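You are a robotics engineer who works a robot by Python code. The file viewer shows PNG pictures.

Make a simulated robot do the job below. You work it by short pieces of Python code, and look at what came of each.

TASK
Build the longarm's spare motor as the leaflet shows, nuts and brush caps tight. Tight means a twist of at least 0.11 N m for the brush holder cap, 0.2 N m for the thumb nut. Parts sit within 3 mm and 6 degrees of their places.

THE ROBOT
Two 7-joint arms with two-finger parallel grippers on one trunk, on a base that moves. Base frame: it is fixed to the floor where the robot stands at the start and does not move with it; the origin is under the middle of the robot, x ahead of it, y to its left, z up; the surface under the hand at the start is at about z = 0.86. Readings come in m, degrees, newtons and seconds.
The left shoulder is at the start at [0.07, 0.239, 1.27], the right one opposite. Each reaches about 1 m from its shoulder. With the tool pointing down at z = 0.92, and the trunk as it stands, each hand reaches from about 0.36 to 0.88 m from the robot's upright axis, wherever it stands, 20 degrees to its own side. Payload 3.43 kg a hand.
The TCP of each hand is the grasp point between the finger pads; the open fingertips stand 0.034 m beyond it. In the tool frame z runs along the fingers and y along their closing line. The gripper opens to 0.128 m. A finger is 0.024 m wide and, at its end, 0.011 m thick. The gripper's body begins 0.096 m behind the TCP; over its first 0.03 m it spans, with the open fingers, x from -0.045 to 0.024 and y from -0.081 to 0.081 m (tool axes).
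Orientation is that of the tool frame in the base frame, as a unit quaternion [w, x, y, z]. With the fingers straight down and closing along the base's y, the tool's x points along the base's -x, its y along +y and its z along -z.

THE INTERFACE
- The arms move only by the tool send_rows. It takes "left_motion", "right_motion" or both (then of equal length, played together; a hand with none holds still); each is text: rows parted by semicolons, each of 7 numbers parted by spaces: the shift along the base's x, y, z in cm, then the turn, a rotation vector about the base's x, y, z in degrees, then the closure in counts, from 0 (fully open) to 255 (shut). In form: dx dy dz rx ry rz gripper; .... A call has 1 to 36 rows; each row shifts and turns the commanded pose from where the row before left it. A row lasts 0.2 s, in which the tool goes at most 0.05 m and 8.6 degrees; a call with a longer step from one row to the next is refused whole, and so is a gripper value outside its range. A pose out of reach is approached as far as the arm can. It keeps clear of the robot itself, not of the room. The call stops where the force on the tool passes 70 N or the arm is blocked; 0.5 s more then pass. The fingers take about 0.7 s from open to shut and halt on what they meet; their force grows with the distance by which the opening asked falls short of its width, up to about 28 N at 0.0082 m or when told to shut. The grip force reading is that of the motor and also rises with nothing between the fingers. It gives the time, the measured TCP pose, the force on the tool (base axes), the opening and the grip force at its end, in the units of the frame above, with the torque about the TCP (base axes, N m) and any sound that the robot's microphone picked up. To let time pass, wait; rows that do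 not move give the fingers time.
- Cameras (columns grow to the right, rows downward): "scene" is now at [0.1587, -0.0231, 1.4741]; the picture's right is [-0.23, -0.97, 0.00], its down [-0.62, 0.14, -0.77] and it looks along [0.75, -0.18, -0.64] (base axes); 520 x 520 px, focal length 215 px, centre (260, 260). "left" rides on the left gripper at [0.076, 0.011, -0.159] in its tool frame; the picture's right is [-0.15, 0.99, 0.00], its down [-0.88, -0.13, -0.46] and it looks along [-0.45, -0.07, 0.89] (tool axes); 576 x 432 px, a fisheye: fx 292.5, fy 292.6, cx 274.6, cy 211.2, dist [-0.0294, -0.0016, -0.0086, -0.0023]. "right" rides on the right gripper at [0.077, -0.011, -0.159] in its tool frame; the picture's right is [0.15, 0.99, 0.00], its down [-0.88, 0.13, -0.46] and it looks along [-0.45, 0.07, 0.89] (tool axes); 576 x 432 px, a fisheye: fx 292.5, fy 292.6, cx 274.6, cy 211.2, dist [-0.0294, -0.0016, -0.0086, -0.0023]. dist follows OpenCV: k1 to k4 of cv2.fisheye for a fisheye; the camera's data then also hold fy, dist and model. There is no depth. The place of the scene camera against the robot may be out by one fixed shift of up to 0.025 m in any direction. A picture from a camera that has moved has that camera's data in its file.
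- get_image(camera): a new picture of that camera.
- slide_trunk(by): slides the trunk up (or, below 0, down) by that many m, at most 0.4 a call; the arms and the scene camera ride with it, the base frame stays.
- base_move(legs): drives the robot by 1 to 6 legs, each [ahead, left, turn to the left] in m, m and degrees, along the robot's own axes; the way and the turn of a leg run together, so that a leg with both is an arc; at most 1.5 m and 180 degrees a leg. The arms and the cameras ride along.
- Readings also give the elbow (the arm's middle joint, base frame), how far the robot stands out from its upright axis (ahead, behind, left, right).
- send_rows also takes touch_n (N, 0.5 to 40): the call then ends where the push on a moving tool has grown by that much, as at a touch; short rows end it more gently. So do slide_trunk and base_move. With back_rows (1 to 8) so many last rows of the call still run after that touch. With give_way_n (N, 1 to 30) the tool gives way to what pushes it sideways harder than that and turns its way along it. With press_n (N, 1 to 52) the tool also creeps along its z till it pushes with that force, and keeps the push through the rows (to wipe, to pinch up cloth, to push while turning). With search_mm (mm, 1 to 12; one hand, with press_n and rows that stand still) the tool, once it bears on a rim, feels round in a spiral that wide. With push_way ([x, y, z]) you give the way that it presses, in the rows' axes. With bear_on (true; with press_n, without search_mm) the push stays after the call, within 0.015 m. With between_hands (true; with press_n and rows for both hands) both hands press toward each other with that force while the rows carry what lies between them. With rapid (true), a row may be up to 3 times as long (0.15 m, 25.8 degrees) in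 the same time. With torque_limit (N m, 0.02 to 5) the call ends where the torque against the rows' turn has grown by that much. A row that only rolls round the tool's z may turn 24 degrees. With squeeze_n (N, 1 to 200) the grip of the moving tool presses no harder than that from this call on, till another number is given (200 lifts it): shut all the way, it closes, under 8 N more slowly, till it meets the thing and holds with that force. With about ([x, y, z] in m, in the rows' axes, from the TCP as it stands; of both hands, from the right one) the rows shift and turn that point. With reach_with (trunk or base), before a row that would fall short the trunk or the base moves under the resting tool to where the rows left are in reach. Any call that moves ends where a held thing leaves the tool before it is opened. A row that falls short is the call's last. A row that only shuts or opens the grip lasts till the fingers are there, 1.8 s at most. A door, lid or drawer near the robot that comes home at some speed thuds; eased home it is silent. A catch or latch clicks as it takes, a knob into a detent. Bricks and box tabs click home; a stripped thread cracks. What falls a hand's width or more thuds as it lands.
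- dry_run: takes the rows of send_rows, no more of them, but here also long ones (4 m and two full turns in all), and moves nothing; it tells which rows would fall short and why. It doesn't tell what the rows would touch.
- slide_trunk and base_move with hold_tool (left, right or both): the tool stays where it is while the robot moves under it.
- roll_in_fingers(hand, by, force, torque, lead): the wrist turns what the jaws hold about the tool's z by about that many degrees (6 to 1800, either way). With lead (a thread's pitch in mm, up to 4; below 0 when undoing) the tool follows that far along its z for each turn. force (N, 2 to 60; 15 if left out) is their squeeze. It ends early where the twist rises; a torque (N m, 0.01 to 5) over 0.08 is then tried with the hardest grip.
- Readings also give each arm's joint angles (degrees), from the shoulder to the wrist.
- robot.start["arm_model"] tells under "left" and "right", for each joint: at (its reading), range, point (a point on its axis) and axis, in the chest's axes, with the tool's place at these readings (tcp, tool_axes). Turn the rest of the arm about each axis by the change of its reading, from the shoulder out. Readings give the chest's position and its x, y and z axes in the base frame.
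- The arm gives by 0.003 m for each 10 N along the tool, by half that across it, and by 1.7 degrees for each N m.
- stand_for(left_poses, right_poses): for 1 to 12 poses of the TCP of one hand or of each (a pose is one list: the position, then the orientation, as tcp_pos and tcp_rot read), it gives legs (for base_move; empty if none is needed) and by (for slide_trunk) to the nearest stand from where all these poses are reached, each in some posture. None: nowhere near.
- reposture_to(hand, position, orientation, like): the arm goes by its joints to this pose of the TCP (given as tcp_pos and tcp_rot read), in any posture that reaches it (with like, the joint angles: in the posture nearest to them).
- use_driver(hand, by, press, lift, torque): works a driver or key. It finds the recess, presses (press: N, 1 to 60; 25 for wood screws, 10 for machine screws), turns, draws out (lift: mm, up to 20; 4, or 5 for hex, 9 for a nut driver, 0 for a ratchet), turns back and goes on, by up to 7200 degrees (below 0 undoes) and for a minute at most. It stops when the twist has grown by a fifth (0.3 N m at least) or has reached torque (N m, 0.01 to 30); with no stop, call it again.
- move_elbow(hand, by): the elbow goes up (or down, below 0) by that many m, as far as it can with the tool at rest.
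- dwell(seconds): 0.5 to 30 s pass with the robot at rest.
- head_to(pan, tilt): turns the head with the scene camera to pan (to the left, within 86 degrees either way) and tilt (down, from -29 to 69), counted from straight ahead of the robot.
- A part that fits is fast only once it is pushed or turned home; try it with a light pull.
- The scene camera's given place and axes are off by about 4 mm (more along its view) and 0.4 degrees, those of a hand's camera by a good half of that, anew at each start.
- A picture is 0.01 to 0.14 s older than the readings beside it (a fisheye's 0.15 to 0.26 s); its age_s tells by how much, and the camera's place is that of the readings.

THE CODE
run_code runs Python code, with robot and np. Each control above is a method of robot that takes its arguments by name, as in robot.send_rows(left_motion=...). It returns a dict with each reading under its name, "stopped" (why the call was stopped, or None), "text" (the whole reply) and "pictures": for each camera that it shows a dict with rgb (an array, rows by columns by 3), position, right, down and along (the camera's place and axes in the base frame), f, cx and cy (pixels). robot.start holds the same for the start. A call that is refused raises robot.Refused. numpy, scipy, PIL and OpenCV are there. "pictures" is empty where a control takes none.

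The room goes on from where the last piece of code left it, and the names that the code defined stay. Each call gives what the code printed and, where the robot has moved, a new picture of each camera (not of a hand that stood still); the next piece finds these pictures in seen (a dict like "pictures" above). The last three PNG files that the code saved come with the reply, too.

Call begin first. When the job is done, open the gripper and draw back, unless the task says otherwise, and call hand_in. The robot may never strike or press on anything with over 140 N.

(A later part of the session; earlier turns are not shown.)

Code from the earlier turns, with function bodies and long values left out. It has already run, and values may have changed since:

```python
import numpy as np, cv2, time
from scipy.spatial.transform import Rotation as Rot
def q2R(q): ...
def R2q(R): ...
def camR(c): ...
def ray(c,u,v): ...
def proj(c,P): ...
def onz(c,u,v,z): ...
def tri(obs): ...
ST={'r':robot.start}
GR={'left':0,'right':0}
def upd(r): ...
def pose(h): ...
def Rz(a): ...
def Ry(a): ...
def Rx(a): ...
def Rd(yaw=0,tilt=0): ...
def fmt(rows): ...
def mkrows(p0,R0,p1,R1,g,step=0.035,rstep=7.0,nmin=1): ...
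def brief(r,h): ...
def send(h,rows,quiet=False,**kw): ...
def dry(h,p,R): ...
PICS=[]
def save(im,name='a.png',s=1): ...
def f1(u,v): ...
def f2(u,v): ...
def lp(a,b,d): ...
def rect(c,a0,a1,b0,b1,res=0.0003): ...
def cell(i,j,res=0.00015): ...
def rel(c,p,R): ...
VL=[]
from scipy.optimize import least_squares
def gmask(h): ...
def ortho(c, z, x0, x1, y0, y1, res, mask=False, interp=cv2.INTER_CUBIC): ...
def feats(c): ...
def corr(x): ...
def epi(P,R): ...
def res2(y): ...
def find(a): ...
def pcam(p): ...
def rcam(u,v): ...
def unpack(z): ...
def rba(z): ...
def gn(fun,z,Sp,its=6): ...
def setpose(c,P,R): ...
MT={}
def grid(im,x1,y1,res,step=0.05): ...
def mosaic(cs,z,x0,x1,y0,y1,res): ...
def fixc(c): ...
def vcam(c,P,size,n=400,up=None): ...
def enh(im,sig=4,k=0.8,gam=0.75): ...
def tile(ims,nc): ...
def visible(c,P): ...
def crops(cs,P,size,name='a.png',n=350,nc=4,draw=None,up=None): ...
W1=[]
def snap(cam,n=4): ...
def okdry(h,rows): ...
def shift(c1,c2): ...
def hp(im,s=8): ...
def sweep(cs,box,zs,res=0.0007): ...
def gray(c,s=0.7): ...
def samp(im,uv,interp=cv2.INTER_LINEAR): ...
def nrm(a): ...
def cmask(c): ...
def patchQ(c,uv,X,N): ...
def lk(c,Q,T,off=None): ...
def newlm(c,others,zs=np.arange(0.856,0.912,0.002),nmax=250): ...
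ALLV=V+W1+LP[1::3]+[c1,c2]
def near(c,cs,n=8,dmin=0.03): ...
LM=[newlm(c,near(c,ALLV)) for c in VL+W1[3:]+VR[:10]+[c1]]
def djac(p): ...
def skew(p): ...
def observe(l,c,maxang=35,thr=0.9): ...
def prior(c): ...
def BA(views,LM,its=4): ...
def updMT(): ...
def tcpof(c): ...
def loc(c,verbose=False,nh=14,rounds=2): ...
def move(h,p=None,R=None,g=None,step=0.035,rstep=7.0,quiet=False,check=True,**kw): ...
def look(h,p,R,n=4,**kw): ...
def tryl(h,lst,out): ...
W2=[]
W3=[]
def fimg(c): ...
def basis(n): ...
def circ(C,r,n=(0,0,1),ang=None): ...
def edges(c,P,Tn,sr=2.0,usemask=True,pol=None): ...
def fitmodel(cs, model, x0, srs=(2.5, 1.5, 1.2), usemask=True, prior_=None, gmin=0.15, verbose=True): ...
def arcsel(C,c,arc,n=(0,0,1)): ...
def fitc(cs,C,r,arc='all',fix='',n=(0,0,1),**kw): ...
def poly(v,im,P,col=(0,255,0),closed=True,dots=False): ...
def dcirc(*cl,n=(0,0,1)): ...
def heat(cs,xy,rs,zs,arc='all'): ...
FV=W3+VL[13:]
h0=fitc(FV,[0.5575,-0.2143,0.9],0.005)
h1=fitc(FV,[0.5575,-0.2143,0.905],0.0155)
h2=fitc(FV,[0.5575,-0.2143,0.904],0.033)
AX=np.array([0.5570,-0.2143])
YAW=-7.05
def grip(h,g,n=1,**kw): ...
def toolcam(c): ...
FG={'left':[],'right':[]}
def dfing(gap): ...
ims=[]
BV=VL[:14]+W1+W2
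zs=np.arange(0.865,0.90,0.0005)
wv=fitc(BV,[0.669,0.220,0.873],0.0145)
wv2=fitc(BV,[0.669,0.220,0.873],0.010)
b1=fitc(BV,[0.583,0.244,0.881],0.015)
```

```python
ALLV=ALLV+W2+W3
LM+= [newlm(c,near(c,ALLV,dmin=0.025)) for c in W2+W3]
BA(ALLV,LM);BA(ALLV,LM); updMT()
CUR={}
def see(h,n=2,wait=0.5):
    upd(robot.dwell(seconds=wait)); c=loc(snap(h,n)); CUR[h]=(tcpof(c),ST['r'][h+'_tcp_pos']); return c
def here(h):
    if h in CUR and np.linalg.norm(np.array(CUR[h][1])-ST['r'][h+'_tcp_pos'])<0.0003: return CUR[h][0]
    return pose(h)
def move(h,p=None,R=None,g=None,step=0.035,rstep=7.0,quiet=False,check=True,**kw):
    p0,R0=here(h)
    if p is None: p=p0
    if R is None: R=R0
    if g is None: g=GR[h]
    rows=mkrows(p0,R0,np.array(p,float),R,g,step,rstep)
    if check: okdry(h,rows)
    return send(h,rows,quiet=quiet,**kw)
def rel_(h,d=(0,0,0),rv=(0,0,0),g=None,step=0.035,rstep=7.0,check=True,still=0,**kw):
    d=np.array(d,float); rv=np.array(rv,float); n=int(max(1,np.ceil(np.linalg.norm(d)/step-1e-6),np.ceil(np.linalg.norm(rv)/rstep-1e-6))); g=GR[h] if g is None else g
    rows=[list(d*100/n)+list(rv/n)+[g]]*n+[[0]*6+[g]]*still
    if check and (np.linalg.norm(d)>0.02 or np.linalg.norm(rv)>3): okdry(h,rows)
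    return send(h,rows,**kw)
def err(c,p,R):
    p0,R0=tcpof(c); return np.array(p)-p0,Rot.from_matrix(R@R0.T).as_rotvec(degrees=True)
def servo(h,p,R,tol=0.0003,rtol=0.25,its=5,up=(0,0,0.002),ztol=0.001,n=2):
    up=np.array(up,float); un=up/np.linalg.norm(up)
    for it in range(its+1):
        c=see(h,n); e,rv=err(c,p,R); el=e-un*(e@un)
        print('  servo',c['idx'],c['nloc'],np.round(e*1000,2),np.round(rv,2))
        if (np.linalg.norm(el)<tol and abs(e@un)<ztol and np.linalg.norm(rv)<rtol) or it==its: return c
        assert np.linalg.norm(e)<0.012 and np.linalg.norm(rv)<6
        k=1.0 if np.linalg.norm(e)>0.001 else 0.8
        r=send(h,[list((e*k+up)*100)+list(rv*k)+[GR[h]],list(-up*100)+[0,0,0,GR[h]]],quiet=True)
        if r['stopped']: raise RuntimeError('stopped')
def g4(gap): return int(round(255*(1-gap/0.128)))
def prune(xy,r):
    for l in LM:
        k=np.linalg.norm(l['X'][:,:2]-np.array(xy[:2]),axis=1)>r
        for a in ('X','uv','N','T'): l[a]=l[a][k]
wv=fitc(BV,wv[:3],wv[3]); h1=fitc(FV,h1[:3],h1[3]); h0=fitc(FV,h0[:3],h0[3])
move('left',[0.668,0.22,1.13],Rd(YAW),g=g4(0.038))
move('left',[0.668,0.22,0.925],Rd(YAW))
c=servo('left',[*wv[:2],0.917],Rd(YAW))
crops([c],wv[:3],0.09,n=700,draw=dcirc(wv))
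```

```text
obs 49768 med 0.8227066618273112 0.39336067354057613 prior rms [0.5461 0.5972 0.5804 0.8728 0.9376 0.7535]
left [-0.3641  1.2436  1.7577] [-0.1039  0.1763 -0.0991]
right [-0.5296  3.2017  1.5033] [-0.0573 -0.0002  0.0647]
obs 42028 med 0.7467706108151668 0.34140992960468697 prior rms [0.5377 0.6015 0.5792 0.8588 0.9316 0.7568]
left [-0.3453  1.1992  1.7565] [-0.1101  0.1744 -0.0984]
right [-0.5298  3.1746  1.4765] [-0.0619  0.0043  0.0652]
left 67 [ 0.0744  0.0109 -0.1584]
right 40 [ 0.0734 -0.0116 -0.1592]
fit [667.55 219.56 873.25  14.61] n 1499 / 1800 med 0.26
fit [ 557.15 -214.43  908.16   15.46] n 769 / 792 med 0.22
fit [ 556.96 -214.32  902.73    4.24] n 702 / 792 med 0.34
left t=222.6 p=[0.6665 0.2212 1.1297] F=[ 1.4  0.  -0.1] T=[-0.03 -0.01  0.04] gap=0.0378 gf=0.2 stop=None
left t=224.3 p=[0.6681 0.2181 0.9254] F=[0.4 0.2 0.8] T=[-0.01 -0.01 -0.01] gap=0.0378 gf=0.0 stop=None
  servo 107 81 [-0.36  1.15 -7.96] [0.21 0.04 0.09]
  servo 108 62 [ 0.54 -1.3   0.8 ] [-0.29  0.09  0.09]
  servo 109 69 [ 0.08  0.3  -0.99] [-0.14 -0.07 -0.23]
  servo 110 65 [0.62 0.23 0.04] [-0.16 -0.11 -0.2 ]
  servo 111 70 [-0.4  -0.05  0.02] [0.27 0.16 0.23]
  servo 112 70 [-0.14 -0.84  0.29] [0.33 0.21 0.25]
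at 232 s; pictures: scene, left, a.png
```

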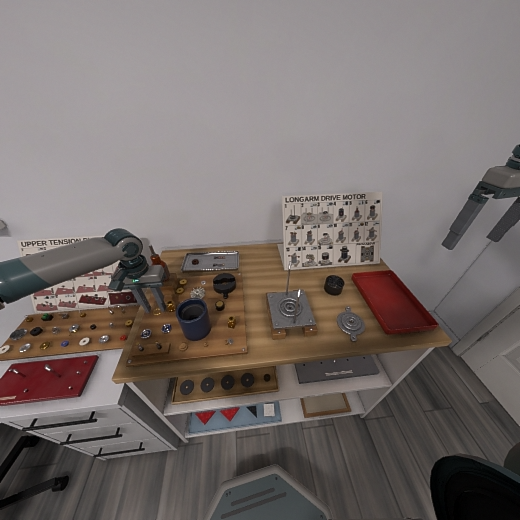

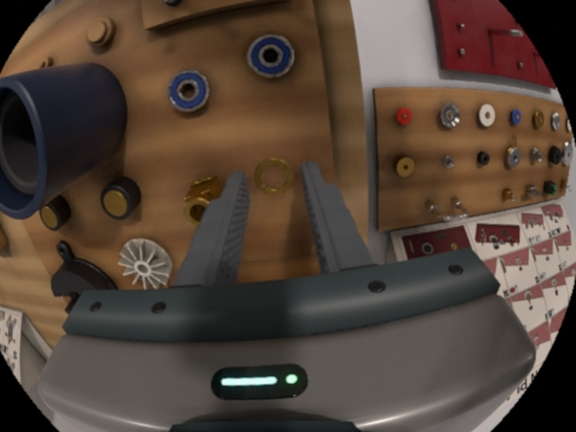

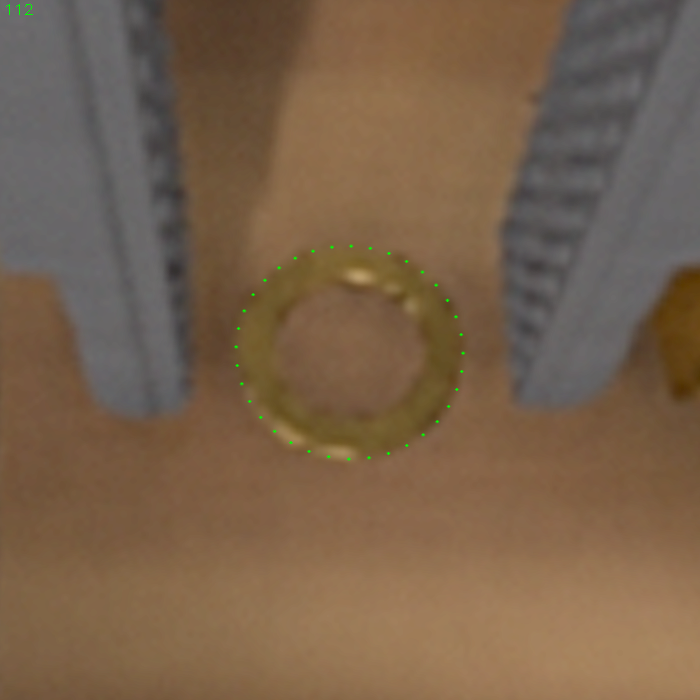

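```python
def mf(h,s=0.8):
    r=upd(robot.dwell(seconds=s)); return np.array(r[h+'_mean force'])
r=rel_('left',[0,0,-0.007],step=0.003,touch_n=3)
print(mf('left'))
r=rel_('left',[0,0,-0.008],step=0.001,touch_n=2.5)
print(r['text'])
print(mf('left')); c=see('left'); print(tcpof(c)[0],err(c,[*wv[:2],0.906],Rd(YAW)))
crops([c],wv[:3],0.07,n=600,draw=dcirc(wv))
```

```text
left t=232.8 p=[0.6679 0.22   0.9095] F=[-0.1 -0.2 -0.7] T=[ 0.    0.03 -0.02] gap=0.0378 gf=0.0 stop=None
[ 0.01  0.16 -0.07]
left t=235.5 p=[0.6681 0.2186 0.9059] F=[-0.4 -1.2  0.4] T=[ 0.   -0.05  0.01] gap=0.0378 gf=0.0 stop=stopped in row 7 (left hand): the force on the tool changed by as much as was asked; the commanded pose now lies on the row's line, as far along as the tool got
time: 235.5
left_tcp_pos: [0.6681, 0.2186, 0.9059]
left_tcp_rot: [0.001, 0.062, 0.998, -0.002]
left_force: [-0.4, -1.2, 0.4]
left_torque: [0.0, -0.05, 0.01]
left_finger_gap: 0.0378
left_grasp_force: 0.0
left_joint angles: [79.6, 35.5, -92.6, 86.0, 82.1, -80.5, 44.2]
left_elbow: [0.4321, 0.4584, 1.2012]
right_tcp_pos: [0.4503, -0.6191, 1.2006]
right_tcp_rot: [-0.001, 0.002, 1.0, 0.001]
right_force: [-0.1, 0.1, -0.4]
right_torque: [0.04, 0.02, 0.0]
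right_finger_gap: 0.1279
right_grasp_force: 0.1
right_joint angles: [102.2, 84.1, -76.5, 97.2, -85.2, 115.0, -165.5]
right_elbow: [0.1413, -0.6614, 1.2925]
left joints allow a turn about the tool's z of: [210.0, -130.0]
trunk travel left (down, up): [-0.751, 0.189]
robot x, y, heading: [0.0009, 0.0018, 0.1]
stands out: [0.723, 0.299, 0.535, 0.728]
chest position: [0.0052, -0.0014, 1.2694]
chest axes: [[1.0, 0.0, -0.0036], [0.0, 1.0, 0.0013], [0.0036, -0.0013, 1.0]]
head pan, tilt: [-13.1, 39.3]
stopped in row 7 (left hand): the force on the tool changed by as much as was asked; the commanded pose now lies on the row's line, as far along as the tool got
[-0.02  0.21 -0.14]
[0.6673 0.2201 0.9061] (array([ 0.0002, -0.0005, -0.0001]), array([0.171 , 0.0111, 0.0688]))
at 237 s; pictures: scene, left, a.png
```

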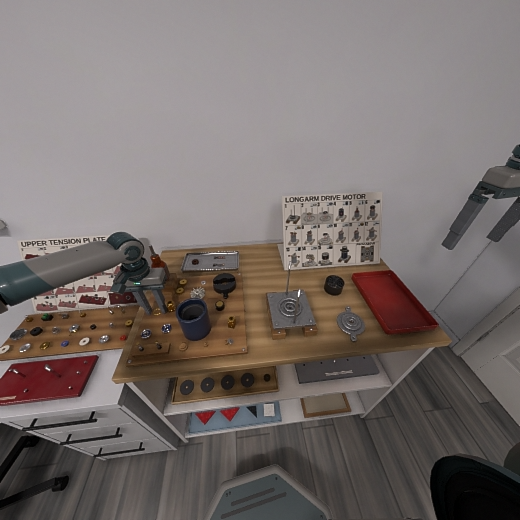

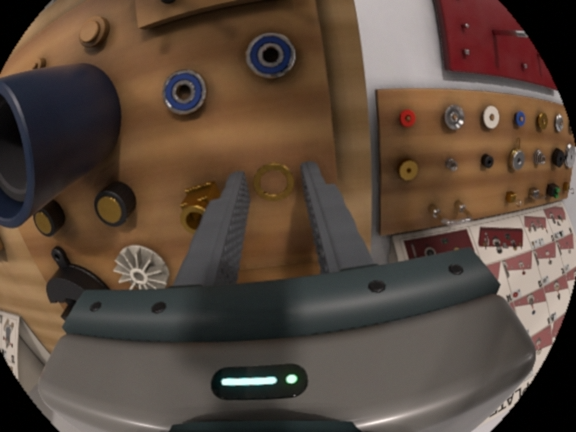

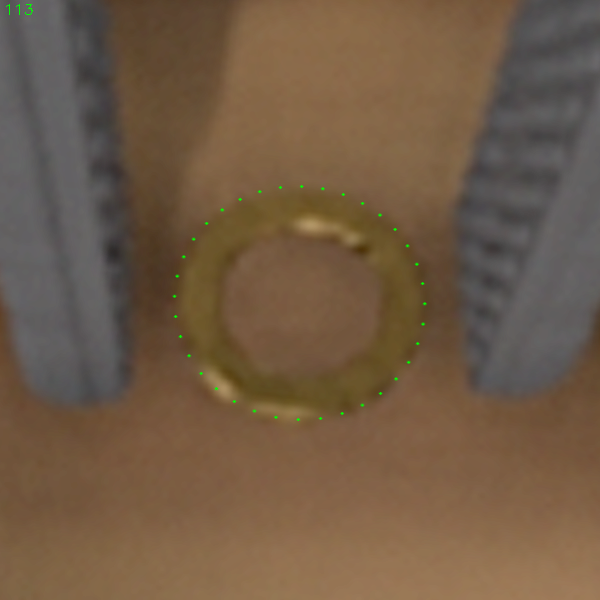

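```python
r=rel_('left',[0,0,-0.0007],step=0.001); print(mf('left'))
r=grip('left',255,3,squeeze_n=10); print(mf('left'))
c=see('left'); cs=[c]
r=rel_('left',[0,0,0.012],step=0.003)
c=see('left',4); cs.append(c); print(brief(ST['r'],'left'))
crops(cs,[*wv[:2],0.878],0.07,n=600)
```

```text
left t=237.6 p=[0.6681 0.2182 0.9058] F=[-0.2  0.4  3.2] T=[0.11 0.03 0.02] gap=0.0381 gf=0.0 stop=None
[-0.95  1.6   3.9 ]
left t=240.0 p=[0.6668 0.2182 0.9061] F=[-1.5  0.4  4.6] T=[-0.02  0.    0.  ] gap=0.0281 gf=8.4 stop=None
[-1.24  0.02  4.54]
left t=243.0 p=[0.6684 0.2193 0.9157] F=[ 1.1 -0.1  0.5] T=[-0.04  0.03  0.01] gap=0.0281 gf=8.5 stop=None
left t=243.5 p=[0.6684 0.2194 0.9156] F=[ 0.  -0.5  0.1] T=[ 0.   -0.02  0.04] gap=0.0281 gf=9.2 stop=None
at 244 s; pictures: scene, left, a.png
```

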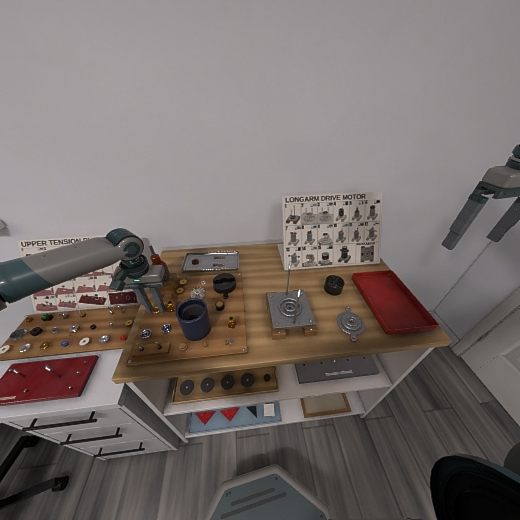

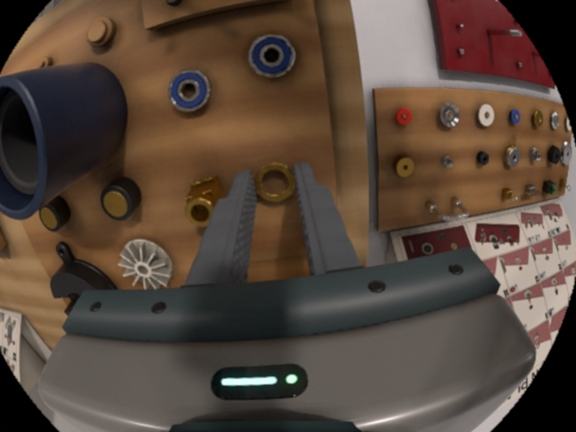

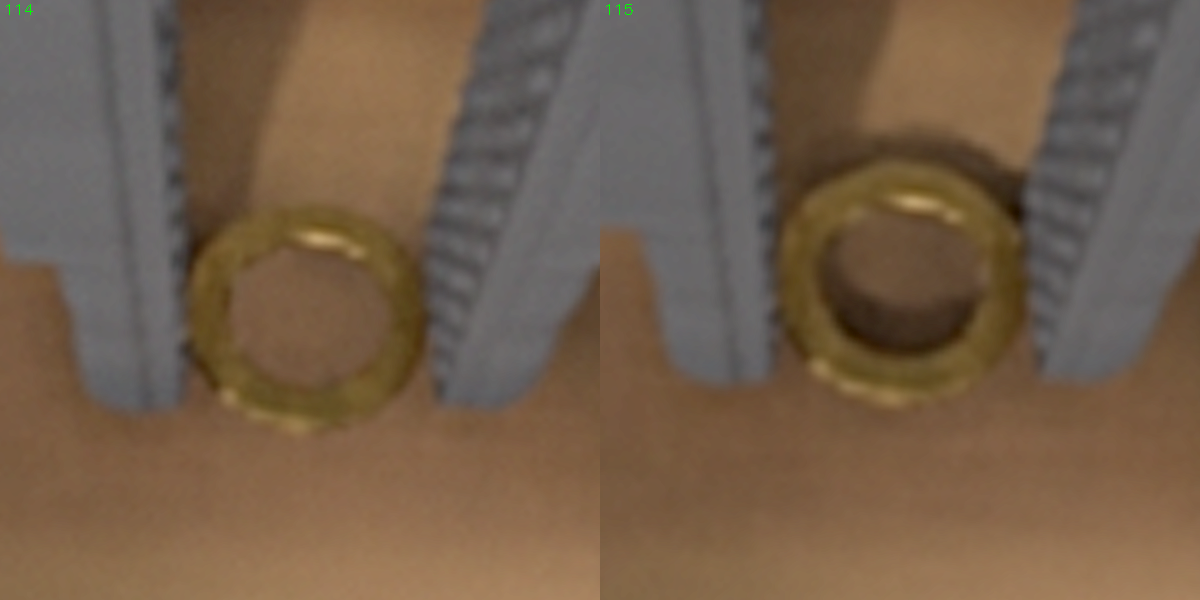

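```python
prune(wv,0.025)
def dtool(*cl,c=None):
    p,R=tcpof(c)
    def d(v,im):
        for k,x in enumerate(cl): poly(v,im,circ(x[:3],x[3],ang=np.radians(np.arange(0,360,10.)))@R.T+p,[(0,255,255),(255,0,255)][k%2],dots=True)
    return d
def both(*ds):
    def d(v,im):
        for f in ds: f(v,im)
    return d
move('left',[0.668,0.22,1.11],Rd(YAW),step=0.03)
move('left',[*AX,1.11],Rd(YAW),step=0.03)
move('left',[*AX,0.96],Rd(YAW),step=0.025)
c=see('left',4)
hw=fitc([toolcam(c)],[0,0,0.033],0.0095,fix='z',usemask=False); hw2=fitc([toolcam(c)],[0,0,0.033],0.0142,fix='z',usemask=False)
c=servo('left',np.r_[AX,0.947]-Rd(YAW)@[hw[0],hw[1],0],Rd(YAW),its=3)
crops([c],[*AX,0.91],0.07,n=800,draw=both(dcirc(h1),dtool(hw,hw2,c=c)))
```

```text
left t=245.5 p=[0.6678 0.2187 1.1117] F=[0.1 0.2 0. ] T=[-0.02  0.01 -0.03] gap=0.0281 gf=8.3 stop=None
left t=249.1 p=[ 0.558  -0.2116  1.107 ] F=[-0.8  0.2 -0.3] T=[ 0.03 -0.02  0.02] gap=0.0281 gf=8.3 stop=None
left t=250.9 p=[ 0.555  -0.2151  0.9631] F=[-0.9  0.5 -0.4] T=[-0.02 -0.02 -0.02] gap=0.0271 gf=8.8 stop=None
fit [ 0.63  0.51 33.   10.4 ] n 46 / 72 med 0.34
fit [ 0.44 -0.16 33.   13.4 ] n 42 / 72 med 0.35
  servo 117 585 [  2.74   0.   -15.15] [ 0.07 -0.16  0.24]
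Traceback (most recent call last):
  File "code30", line 17, in <module>
    c=servo('left',np.r_[AX,0.947]-Rd(YAW)@[hw[0],hw[1],0],Rd(YAW),its=3)
  File "code27", line 32, in servo
    assert np.linalg.norm(e)<0.012 and np.linalg.norm(rv)<6
           ^^^^^^^^^^^^^^^^^^^^^^^^^^^^^^^^^^^^^^^^^^^^^^^^
AssertionError
at 252 s; pictures: scene, left
```

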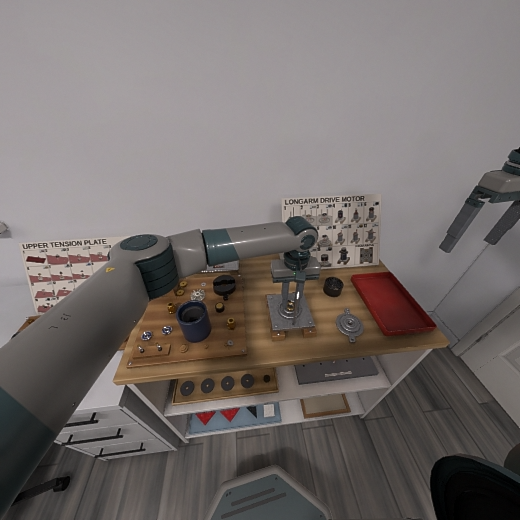

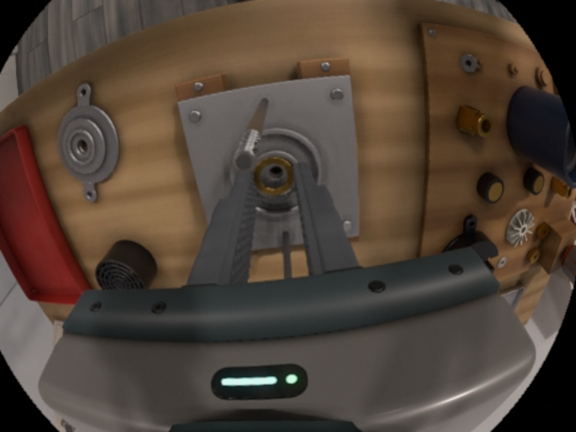

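```python
def tcrops(cs,P=(0,0,0.03),size=0.06,name='a.png',n=460,nc=3,draw=None):
    ims=[]
    for c in cs:
        v=vcam(toolcam(c),P,size,n,up=np.array([-1.,0,0])); im=enh(v['rgb'],sig=n/size*0.0012)
        if draw: draw(v,im)
        cv2.putText(im,str(c['idx']),(3,14),0,0.5,(0,255,0),1); ims.append(im)
    save(tile(ims,min(nc,len(ims))),name)
c=see('left',4); print(brief(ST['r'],'left'))
tcrops([PICS[114],PICS[115],PICS[116],c],n=600,nc=2,draw=dfing(0.028))
```

```text
left t=252.4 p=[ 0.5552 -0.215   0.9631] F=[ 0.6  0.1 -1.4] T=[0.02 0.01 0.01] gap=0.0271 gf=8.8 stop=None
at 252 s; pictures: scene, a.png
```

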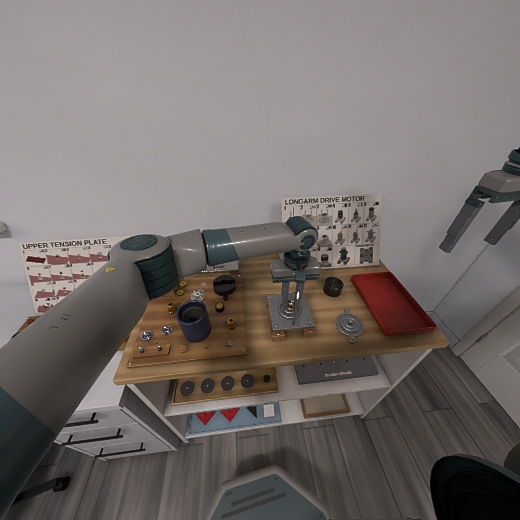

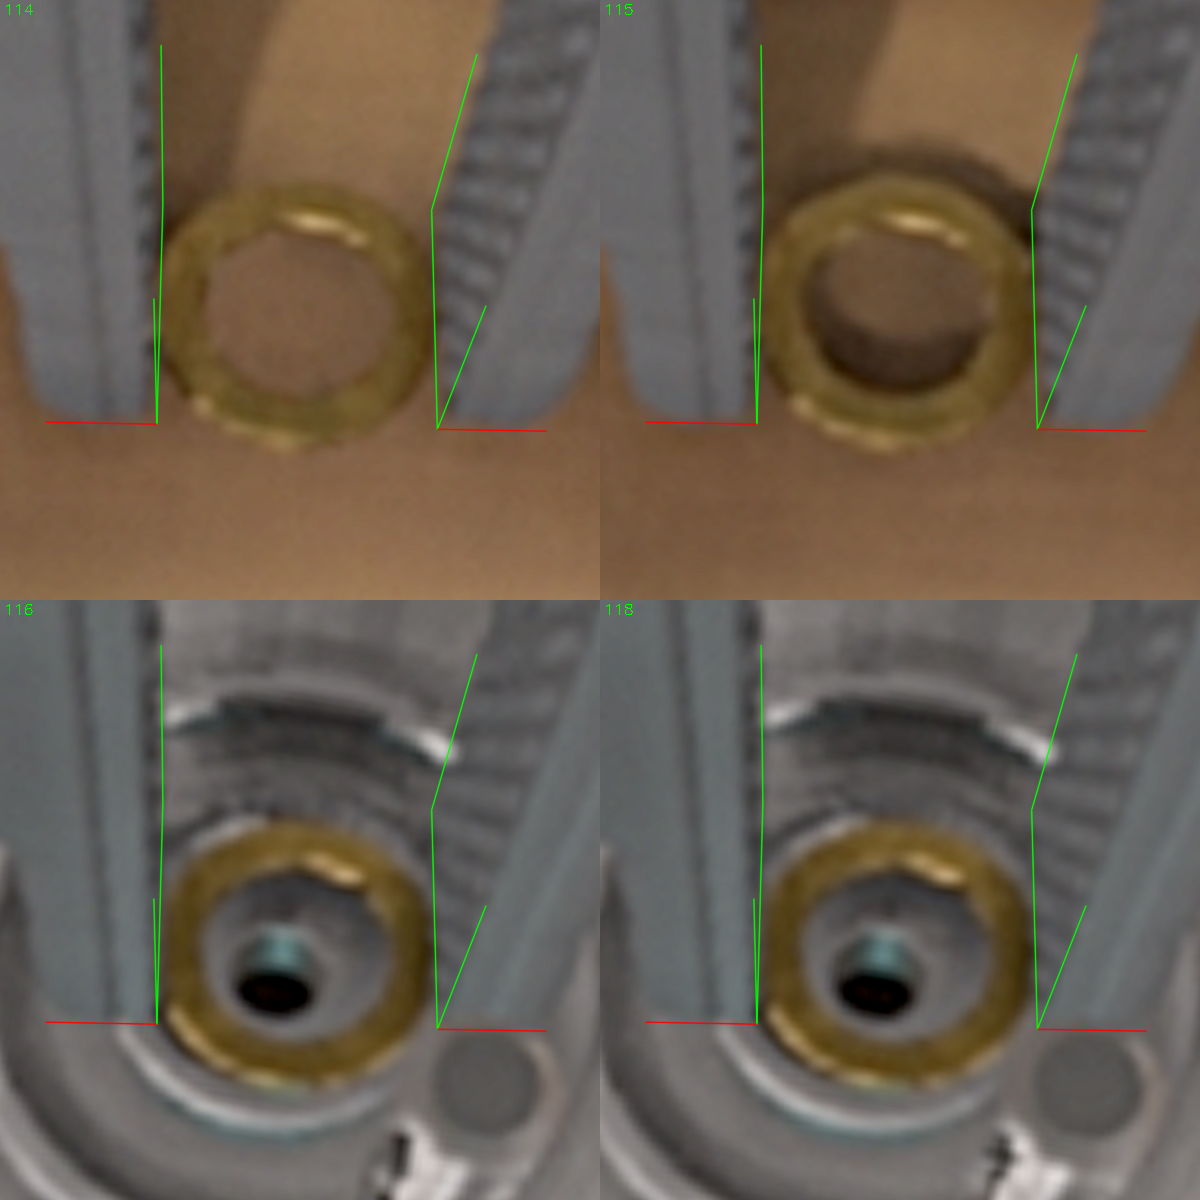

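```python
yel=lambda D: D[...,0]-D[...,2]
def fitring(c,x0):
    a=fitc([toolcam(c)],x0,0.0097,fix='z',usemask=False); b=fitc([toolcam(c)],a[:3],0.0142,fix='z',usemask=False); return a,b
hw,hw2=fitring(c,[0.0042,0,0.033])
off=(hw[:2]+hw2[:2])/2
AX=np.array([0.5571,-0.2144])
tgt=np.r_[AX,0.947]-Rd(YAW)@[*off,0]
move('left',tgt+[0,0,0.004],Rd(YAW),step=0.005)
c=servo('left',tgt,Rd(YAW),its=3)
hw,hw2=fitring(c,hw[:3])
crops([c],[*AX,0.91],0.07,n=800,draw=both(dcirc(h1),dtool(hw,hw2,c=c)))
```

```text
fit [ 4.73  0.34 33.    9.4 ] n 66 / 72 med 0.19
fit [ 3.99 -0.16 33.   13.64] n 69 / 72 med 0.19
left t=253.6 p=[ 0.5627 -0.2165  0.951 ] F=[-0.4 -0.1 -1.4] T=[-0.01  0.01 -0.03] gap=0.0271 gf=8.1 stop=None
  servo 119 572 [-1.05  0.72 -4.48] [-0.32  0.11 -0.08]
  servo 120 527 [-0.    0.09  0.32] [ 0.15 -0.04 -0.08]
fit [ 4.5   0.21 33.    9.4 ] n 58 / 72 med 0.25
fit [ 4.75  0.39 33.   14.44] n 56 / 72 med 0.17
at 255 s; pictures: scene, left, a.png
```

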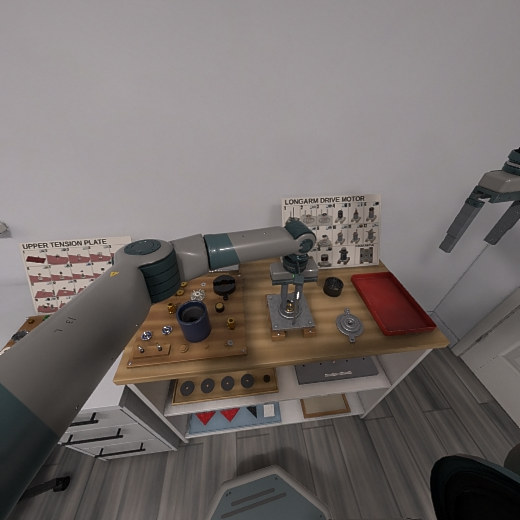

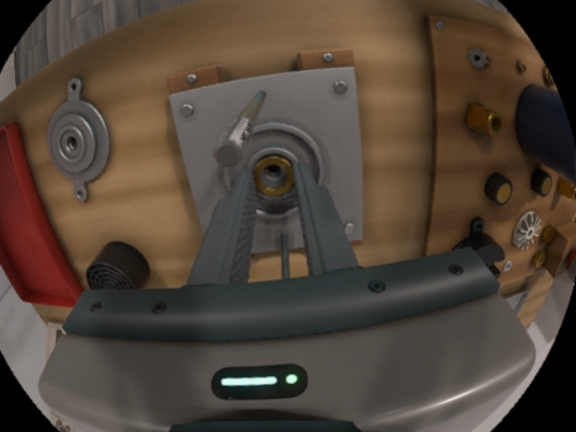

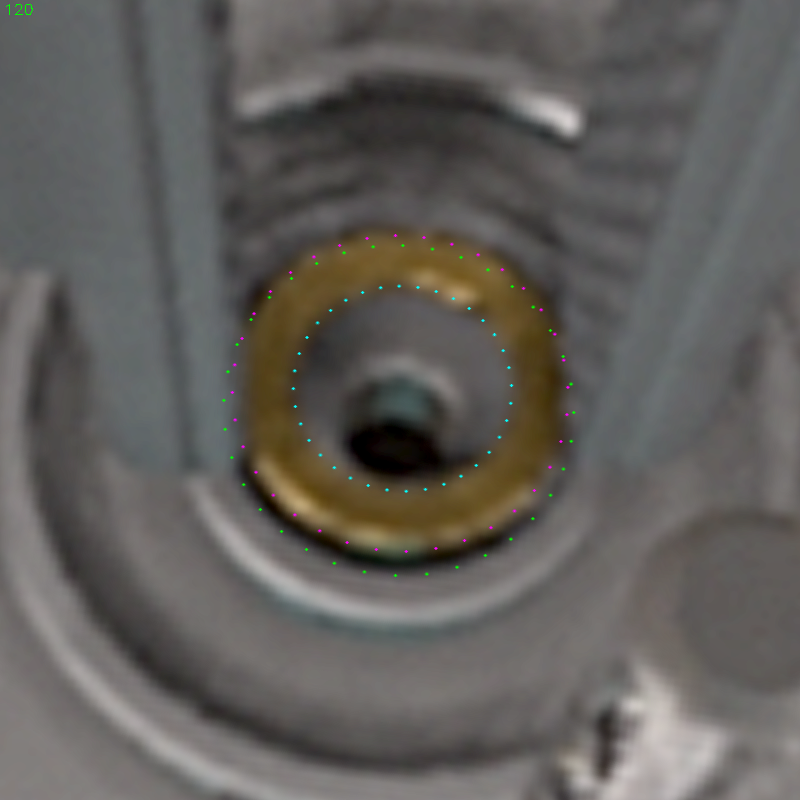

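```python
r=rel_('left',[0,0,-0.009],step=0.001,touch_n=2.0)
c=see('left',4); hw,hw2=fitring(c,hw[:3]); p,R=tcpof(c); print(p,(p+R@hw[:3]-[*AX,0.908])*1000)
crops([c],[*AX,0.908],0.06,n=800,draw=both(dcirc(h1),dtool(hw,hw2,c=c)))
```

```text
left t=257.1 p=[ 0.5619 -0.2164  0.9433] F=[-0.3 -0.1  0.7] T=[ 0.05 -0.03 -0.02] gap=0.0271 gf=8.4 stop=stopped in row 6 (left hand): the force on the tool changed by as much as was asked; the commanded pose now lies on the row's line, as far along as the tool got
fit [ 4.48  0.07 33.    9.39] n 56 / 72 med 0.21
fit [ 4.71  0.37 33.   14.45] n 59 / 72 med 0.19
[ 0.5622 -0.2149  0.9441] [0.5922 0.0015 3.0773]
at 258 s; pictures: scene, a.png
```

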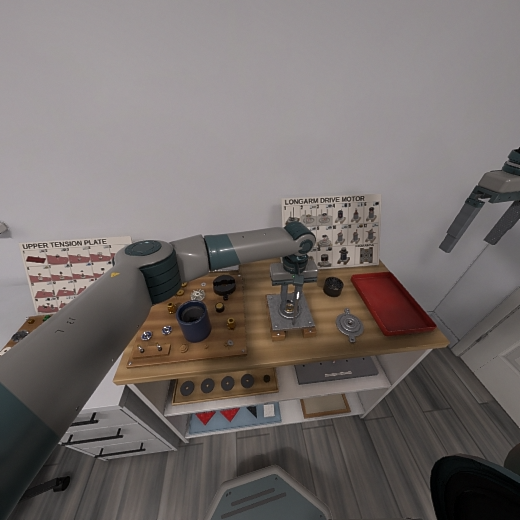

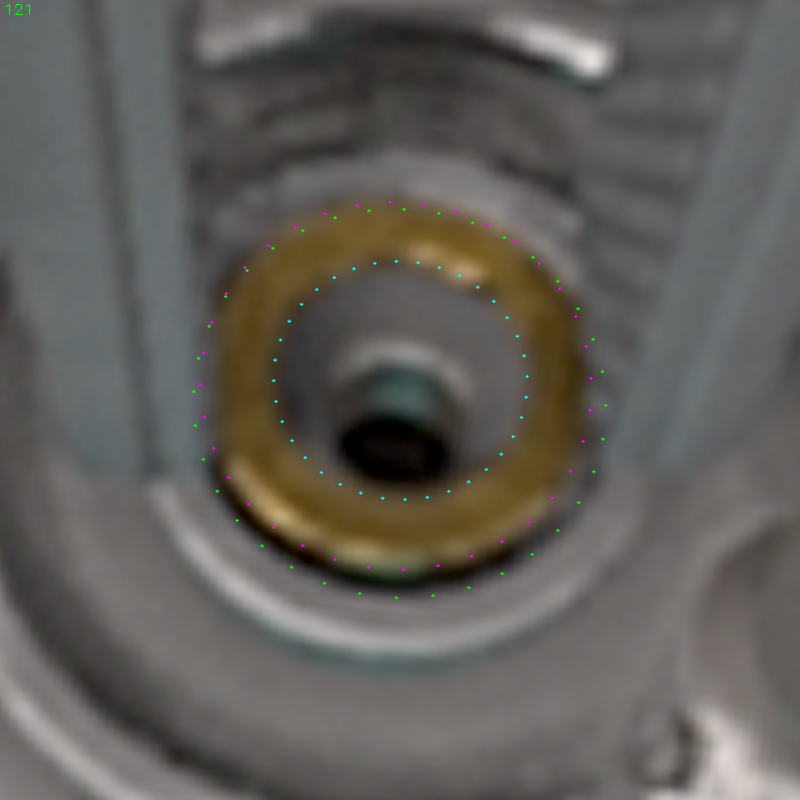

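```python
r=grip('left',g4(0.034),2)
r=rel_('left',[0,0,0.035],step=0.01)
c=see('left',4); cs=[c]
cs.append(look('left',[0.60,-0.219,0.985],Rd(YAW)))
x=fitc(cs,[*AX,0.903],0.0095,usemask=False)
crops(cs,[*AX,0.905],0.06,n=600,draw=dcirc(h1,x))
```

```text
left t=258.3 p=[ 0.5614 -0.2161  0.9433] F=[ 0.1 -0.3  0.4] T=[-0.02 -0.02  0.  ] gap=0.0343 gf=0.1 stop=None
left t=259.7 p=[ 0.5615 -0.2144  0.9787] F=[0.  0.4 0.7] T=[-0.02  0.    0.  ] gap=0.0344 gf=0.0 stop=None
fit [ 557.78 -214.4   903.75    9.79] n 138 / 144 med 0.12
at 262 s; pictures: scene, left, a.png
```

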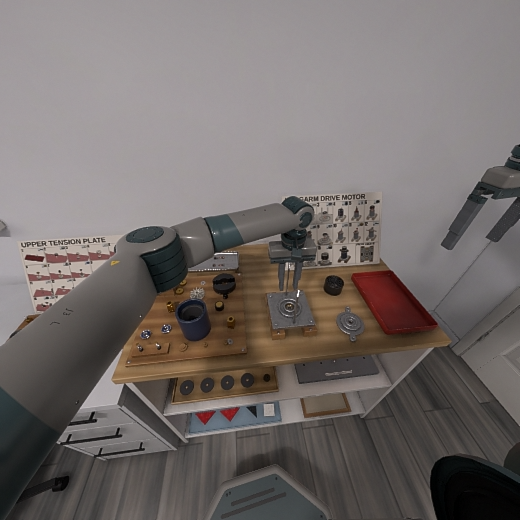

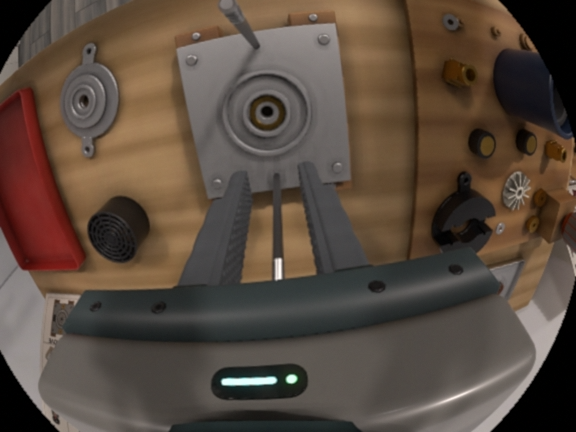

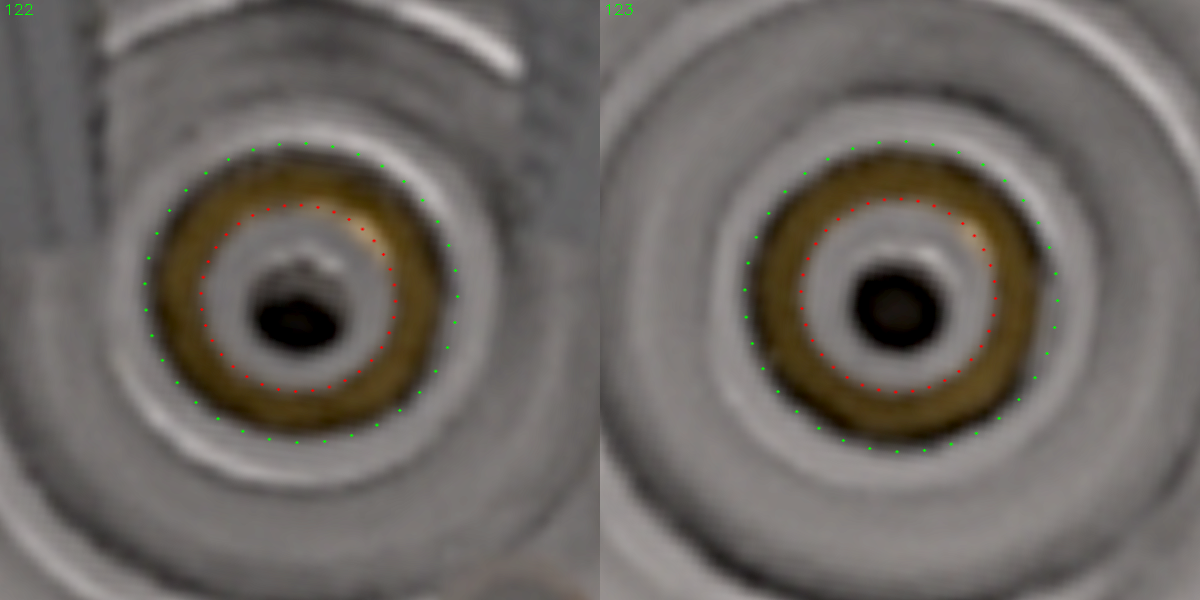

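```python
def ringfit(cs,C,r0,r1,feat,fixz=False,verbose=True,usemask=True):
    # centre of an annulus (r0..r1) of a colour feature
    ang=np.radians(np.arange(0,360,7.5)); rr=np.arange(max(r0-0.0025,0.0003),r1+0.0026,0.00033)
    cs=[c for c in cs if not usemask or visible(c,C)]
    Fs=[cv2.GaussianBlur(feat(c['rgb'].astype(np.float32)),(0,0),0.5) for c in cs]
    def f(x):
        P=np.zeros((len(rr),len(ang),3)); P[...,0]=x[0]+rr[:,None]*np.cos(ang); P[...,1]=x[1]+rr[:,None]*np.sin(ang); P[...,2]=C[2] if fixz else x[2]; o=[]
        for c,F_ in zip(cs,Fs):
            from scipy.ndimage import map_coordinates
            u=proj(c,P); S=map_coordinates(F_,[u[...,1],u[...,0]],order=1); S=S-S.mean(0); S=S/(S.std(0)+1e-3+0.1*S.std())
            o.append((S-S.mean(1,keepdims=True)).ravel())
        return np.r_[np.concatenate(o),(x[2]-C[2])*10]
    s=least_squares(f,np.array(C[:3],float),x_scale=0.001,diff_step=None,loss='soft_l1',f_scale=0.5)
    if verbose: print('ring',np.round(s.x*1000,2),np.round(np.sqrt(np.mean(s.fun**2)),2))
    return s.x
blue=lambda im:(im[...,2]-im[...,0])/(im.sum(2)+30)
B1=ringfit(BV,[0.583,0.242,0.881],0.008,0.013,blue); B2=ringfit(BV,[0.589,0.181,0.881],0.008,0.013,blue)
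move('left',[0.558,-0.214,0.985],Rd(YAW))
move('left',[0.558,-0.214,1.11],Rd(YAW))
move('left',[*B1[:2],1.09],Rd(YAW),g=g4(0.042))
move('left',[*B1[:2],0.925],Rd(YAW))
c=servo('left',[*B1[:2],0.922],Rd(YAW),tol=0.0006,its=2)
print(ringfit([c],B1,0.008,0.013,blue,fixz=True))
crops([c],B1,0.09,n=700,draw=dcirc([*B1,0.015]))
```

```text
ring [582.49 241.39 879.87] 0.12
ring [587.96 181.9  879.92] 0.22
left t=262.8 p=[ 0.5569 -0.2136  0.9853] F=[ 0.8 -0.3  0.6] T=[ 0.02 -0.01  0.03] gap=0.0344 gf=0.0 stop=None
left t=264.2 p=[ 0.5593 -0.2136  1.1093] F=[-0.2 -0.5 -0.7] T=[-0.02 -0.02  0.  ] gap=0.0344 gf=0.1 stop=None
left t=267.6 p=[0.583  0.2398 1.0917] F=[ 0.   0.2 -0.3] T=[ 0.01 -0.01  0.02] gap=0.0423 gf=0.0 stop=None
left t=269.1 p=[0.5808 0.242  0.9265] F=[-0.2  0.8 -0.4] T=[ 0.01 -0.01  0.  ] gap=0.0423 gf=0.1 stop=None
  servo 124 28 [ 0.65 -1.09 -4.06] [-0.01  0.21 -0.11]
  servo 125 28 [0.28 0.55 1.  ] [-0.03  0.21 -0.07]
  servo 126 27 [-0.32  0.26  0.25] [-0.17 -0.34 -0.04]
ring [582.77 241.28 879.87] 0.11
[0.5828 0.2413 0.8799]
at 272 s; pictures: scene, left, a.png
```

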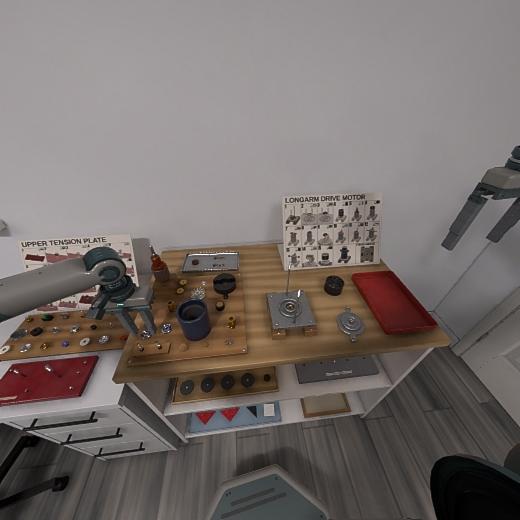

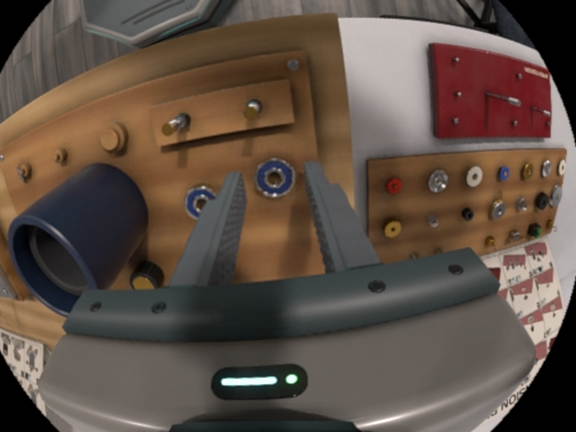

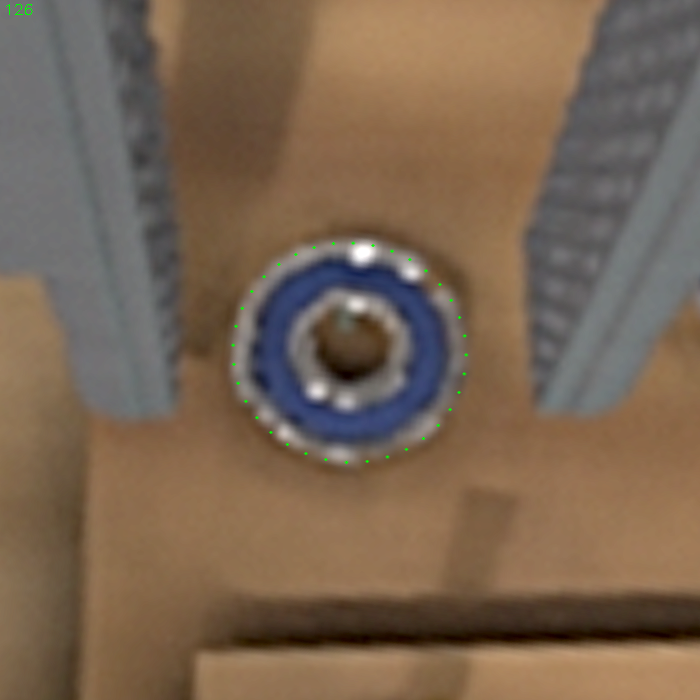

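```python
move('left',[0.5826,0.2413,0.9098],Rd(YAW),step=0.004,touch_n=4)
c=see('left'); print(tcpof(c)[0],pose('left')[0])
r=grip('left',255,3,squeeze_n=20)
c=see('left'); zg=(tcpof(c)[0][2]+pose('left')[0][2])/2; print(zg)
hb0=ringfit([toolcam(c)],[0,0,zg-0.880],0.008,0.013,blue,fixz=True,usemask=False)
rel_('left',[0,0,0.03],step=0.008)
c=see('left',3); hb=ringfit([toolcam(c)],hb0,0.008,0.013,blue,fixz=True,usemask=False)
tcrops([c],draw=dcirc([*hb,0.015]),n=600)
```

```text
left t=273.4 p=[0.5828 0.2429 0.9104] F=[ 1.3 -0.5  0. ] T=[ 0.02 -0.01  0.01] gap=0.0423 gf=0.1 stop=None
[0.5824 0.243  0.9101] [0.5828 0.2428 0.9103]
left t=275.3 p=[0.5823 0.2428 0.9105] F=[ 0.3  0.8 -0.2] T=[-0.03 -0.02  0.02] gap=0.0289 gf=18.2 stop=None
0.9103488043547023
ring [-0.33  0.08 30.35] 0.16
left t=277.1 p=[0.5829 0.2415 0.9391] F=[-0.3  0.5 -0.8] T=[ 0.   -0.02  0.  ] gap=0.0289 gf=18.6 stop=None
ring [-0.39  0.09 30.35] 0.15
at 278 s; pictures: scene, left, a.png
```

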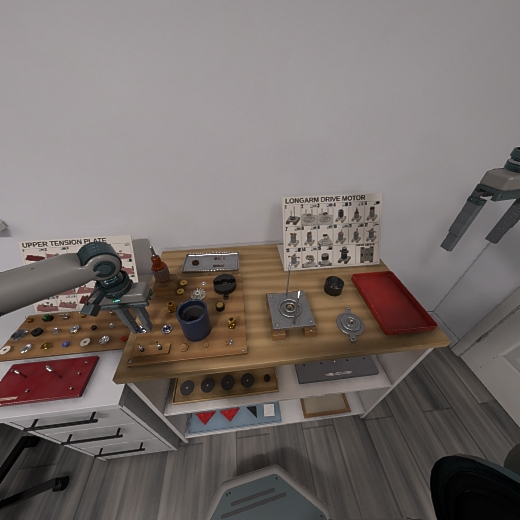

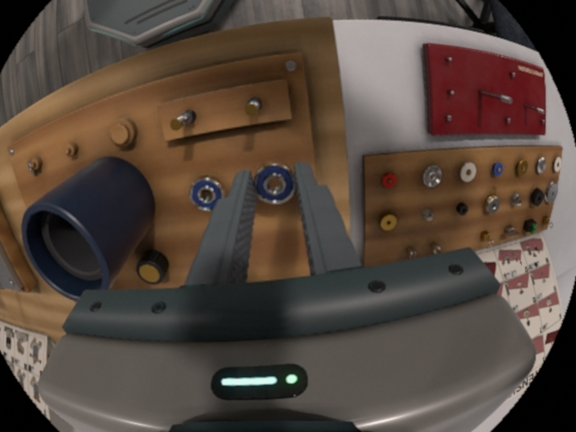

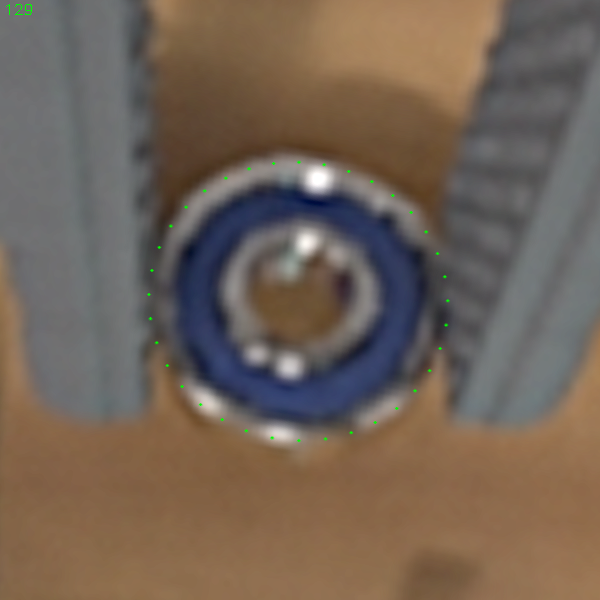

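```python
prune(B1,0.025)
move('left',[*B1[:2],1.11],Rd(YAW),step=0.03)
move('left',[*AX,1.11],Rd(YAW),step=0.03)
move('left',[*AX,0.956],Rd(YAW),step=0.025)
c=see('left',3); hb=ringfit([toolcam(c)],hb,0.008,0.013,blue,fixz=True,usemask=False)
tgt=np.r_[AX,0.9505]-Rd(YAW)@[*hb[:2],0]
c=servo('left',tgt,Rd(YAW),its=4)
crops([c],[*AX,0.91],0.07,n=700,draw=both(dcirc(h1),dtool([*hb,0.015],c=c)))
```

```text
left t=279.3 p=[0.5826 0.2414 1.0629] F=[ 1.4 -0.9  0.5] T=[-0.01  0.05  0.02] gap=0.0033 gf=0.3 stop=stopped in row 6 (left hand): the held thing left the tool; the commanded pose is now the measured one
   ! heard: thud
left t=283.3 p=[ 0.5569 -0.2151  1.1079] F=[ 0.8  0.3 -0.2] T=[ 0.01  0.   -0.02] gap=0.0000 gf=19.2 stop=None
left t=285.3 p=[ 0.5556 -0.2148  0.9559] F=[ 0.3  0.5 -0.7] T=[0.   0.02 0.  ] gap=0.0000 gf=20.6 stop=None
ring [-1.52 -0.59 30.35] 0.47
  servo 131 573 [-0.74  0.87 -5.5 ] [-0.17  0.05  0.41]
  servo 132 562 [-0.54  0.54 -0.74] [-0.24  0.03 -0.07]
  servo 133 529 [ 0.3  -0.16  0.39] [ 0.16 -0.22 -0.09]
  servo 134 529 [-0.34 -0.31 -0.13] [ 0.15 -0.2  -0.09]
  servo 135 532 [-0.09 -0.41 -0.03] [ 0.25  0.23 -0.06]
at 291 s; pictures: scene, left, a.png
```

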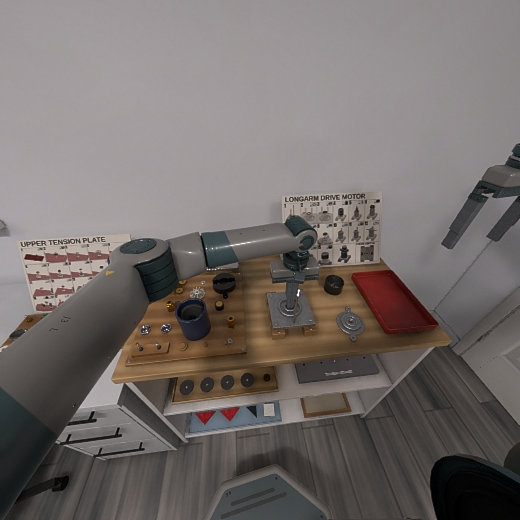

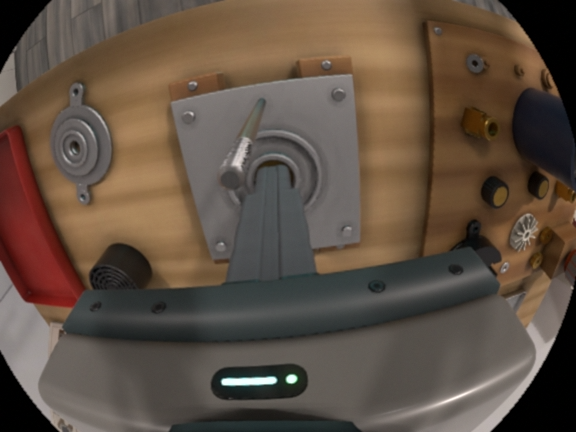

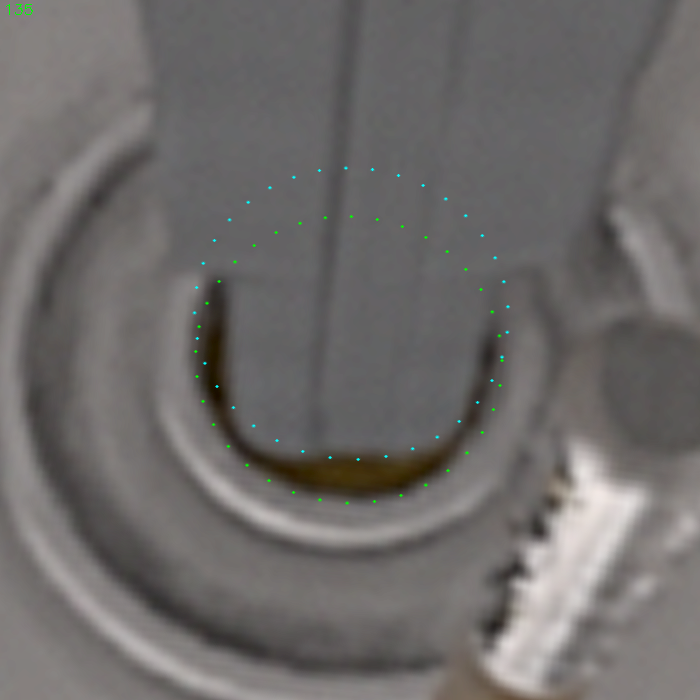

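```python
def send(h,rows,quiet=False,**kw):
    for i in range(0,len(rows),36):
        r=upd(robot.send_rows(**{h+'_motion':fmt(rows[i:i+36])},**kw))
        GR[h]=rows[min(i+35,len(rows)-1)][6]
        if r['stopped']: break
    if not quiet or r['stopped']: print(brief(r,h)[:210])
    bad=False
    for l in r['text'].split('\n'):
        if 'heard' in l or 'short by' in l: print('   !',l); bad|='short by' in l
    if bad or (r['stopped'] and not ('as much as was asked' in r['stopped'] or 'torque_limit' in kw or 'search_mm' in kw)): raise RuntimeError('unexpected stop')
    return r
move('left',[*AX,1.11],Rd(YAW))
move('left',[0.60,0.22,1.11],Rd(YAW),g=0)
cs=[look('left',[0.62,0.22,1.0],Rd(YAW)),look('left',[0.60,0.22,1.0],Rd(YAW,20)),look('left',[0.66,0.22,0.99],Rd(YAW))]
save(np.hstack([grid(ortho(cs[0],0.88,0.48,0.70,0.13,0.31,0.0003),0.70,0.31,0.0003,0.025),grid(ortho(VL[0],0.88,0.48,0.70,0.13,0.31,0.0003),0.70,0.31,0.0003,0.025)]))
```

```text
left t=293.0 p=[ 0.5569 -0.2143  1.1101] F=[-0.2 -0.3  0.7] T=[ 0.    0.01 -0.01] gap=0.0000 gf=19.8 stop=None
left t=296.2 p=[0.6007 0.2202 1.1083] F=[ 0.2  0.1 -0.3] T=[-0.01 -0.01 -0.03] gap=0.1279 gf=0.1 stop=None
at 302 s; pictures: scene, left, a.png
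```

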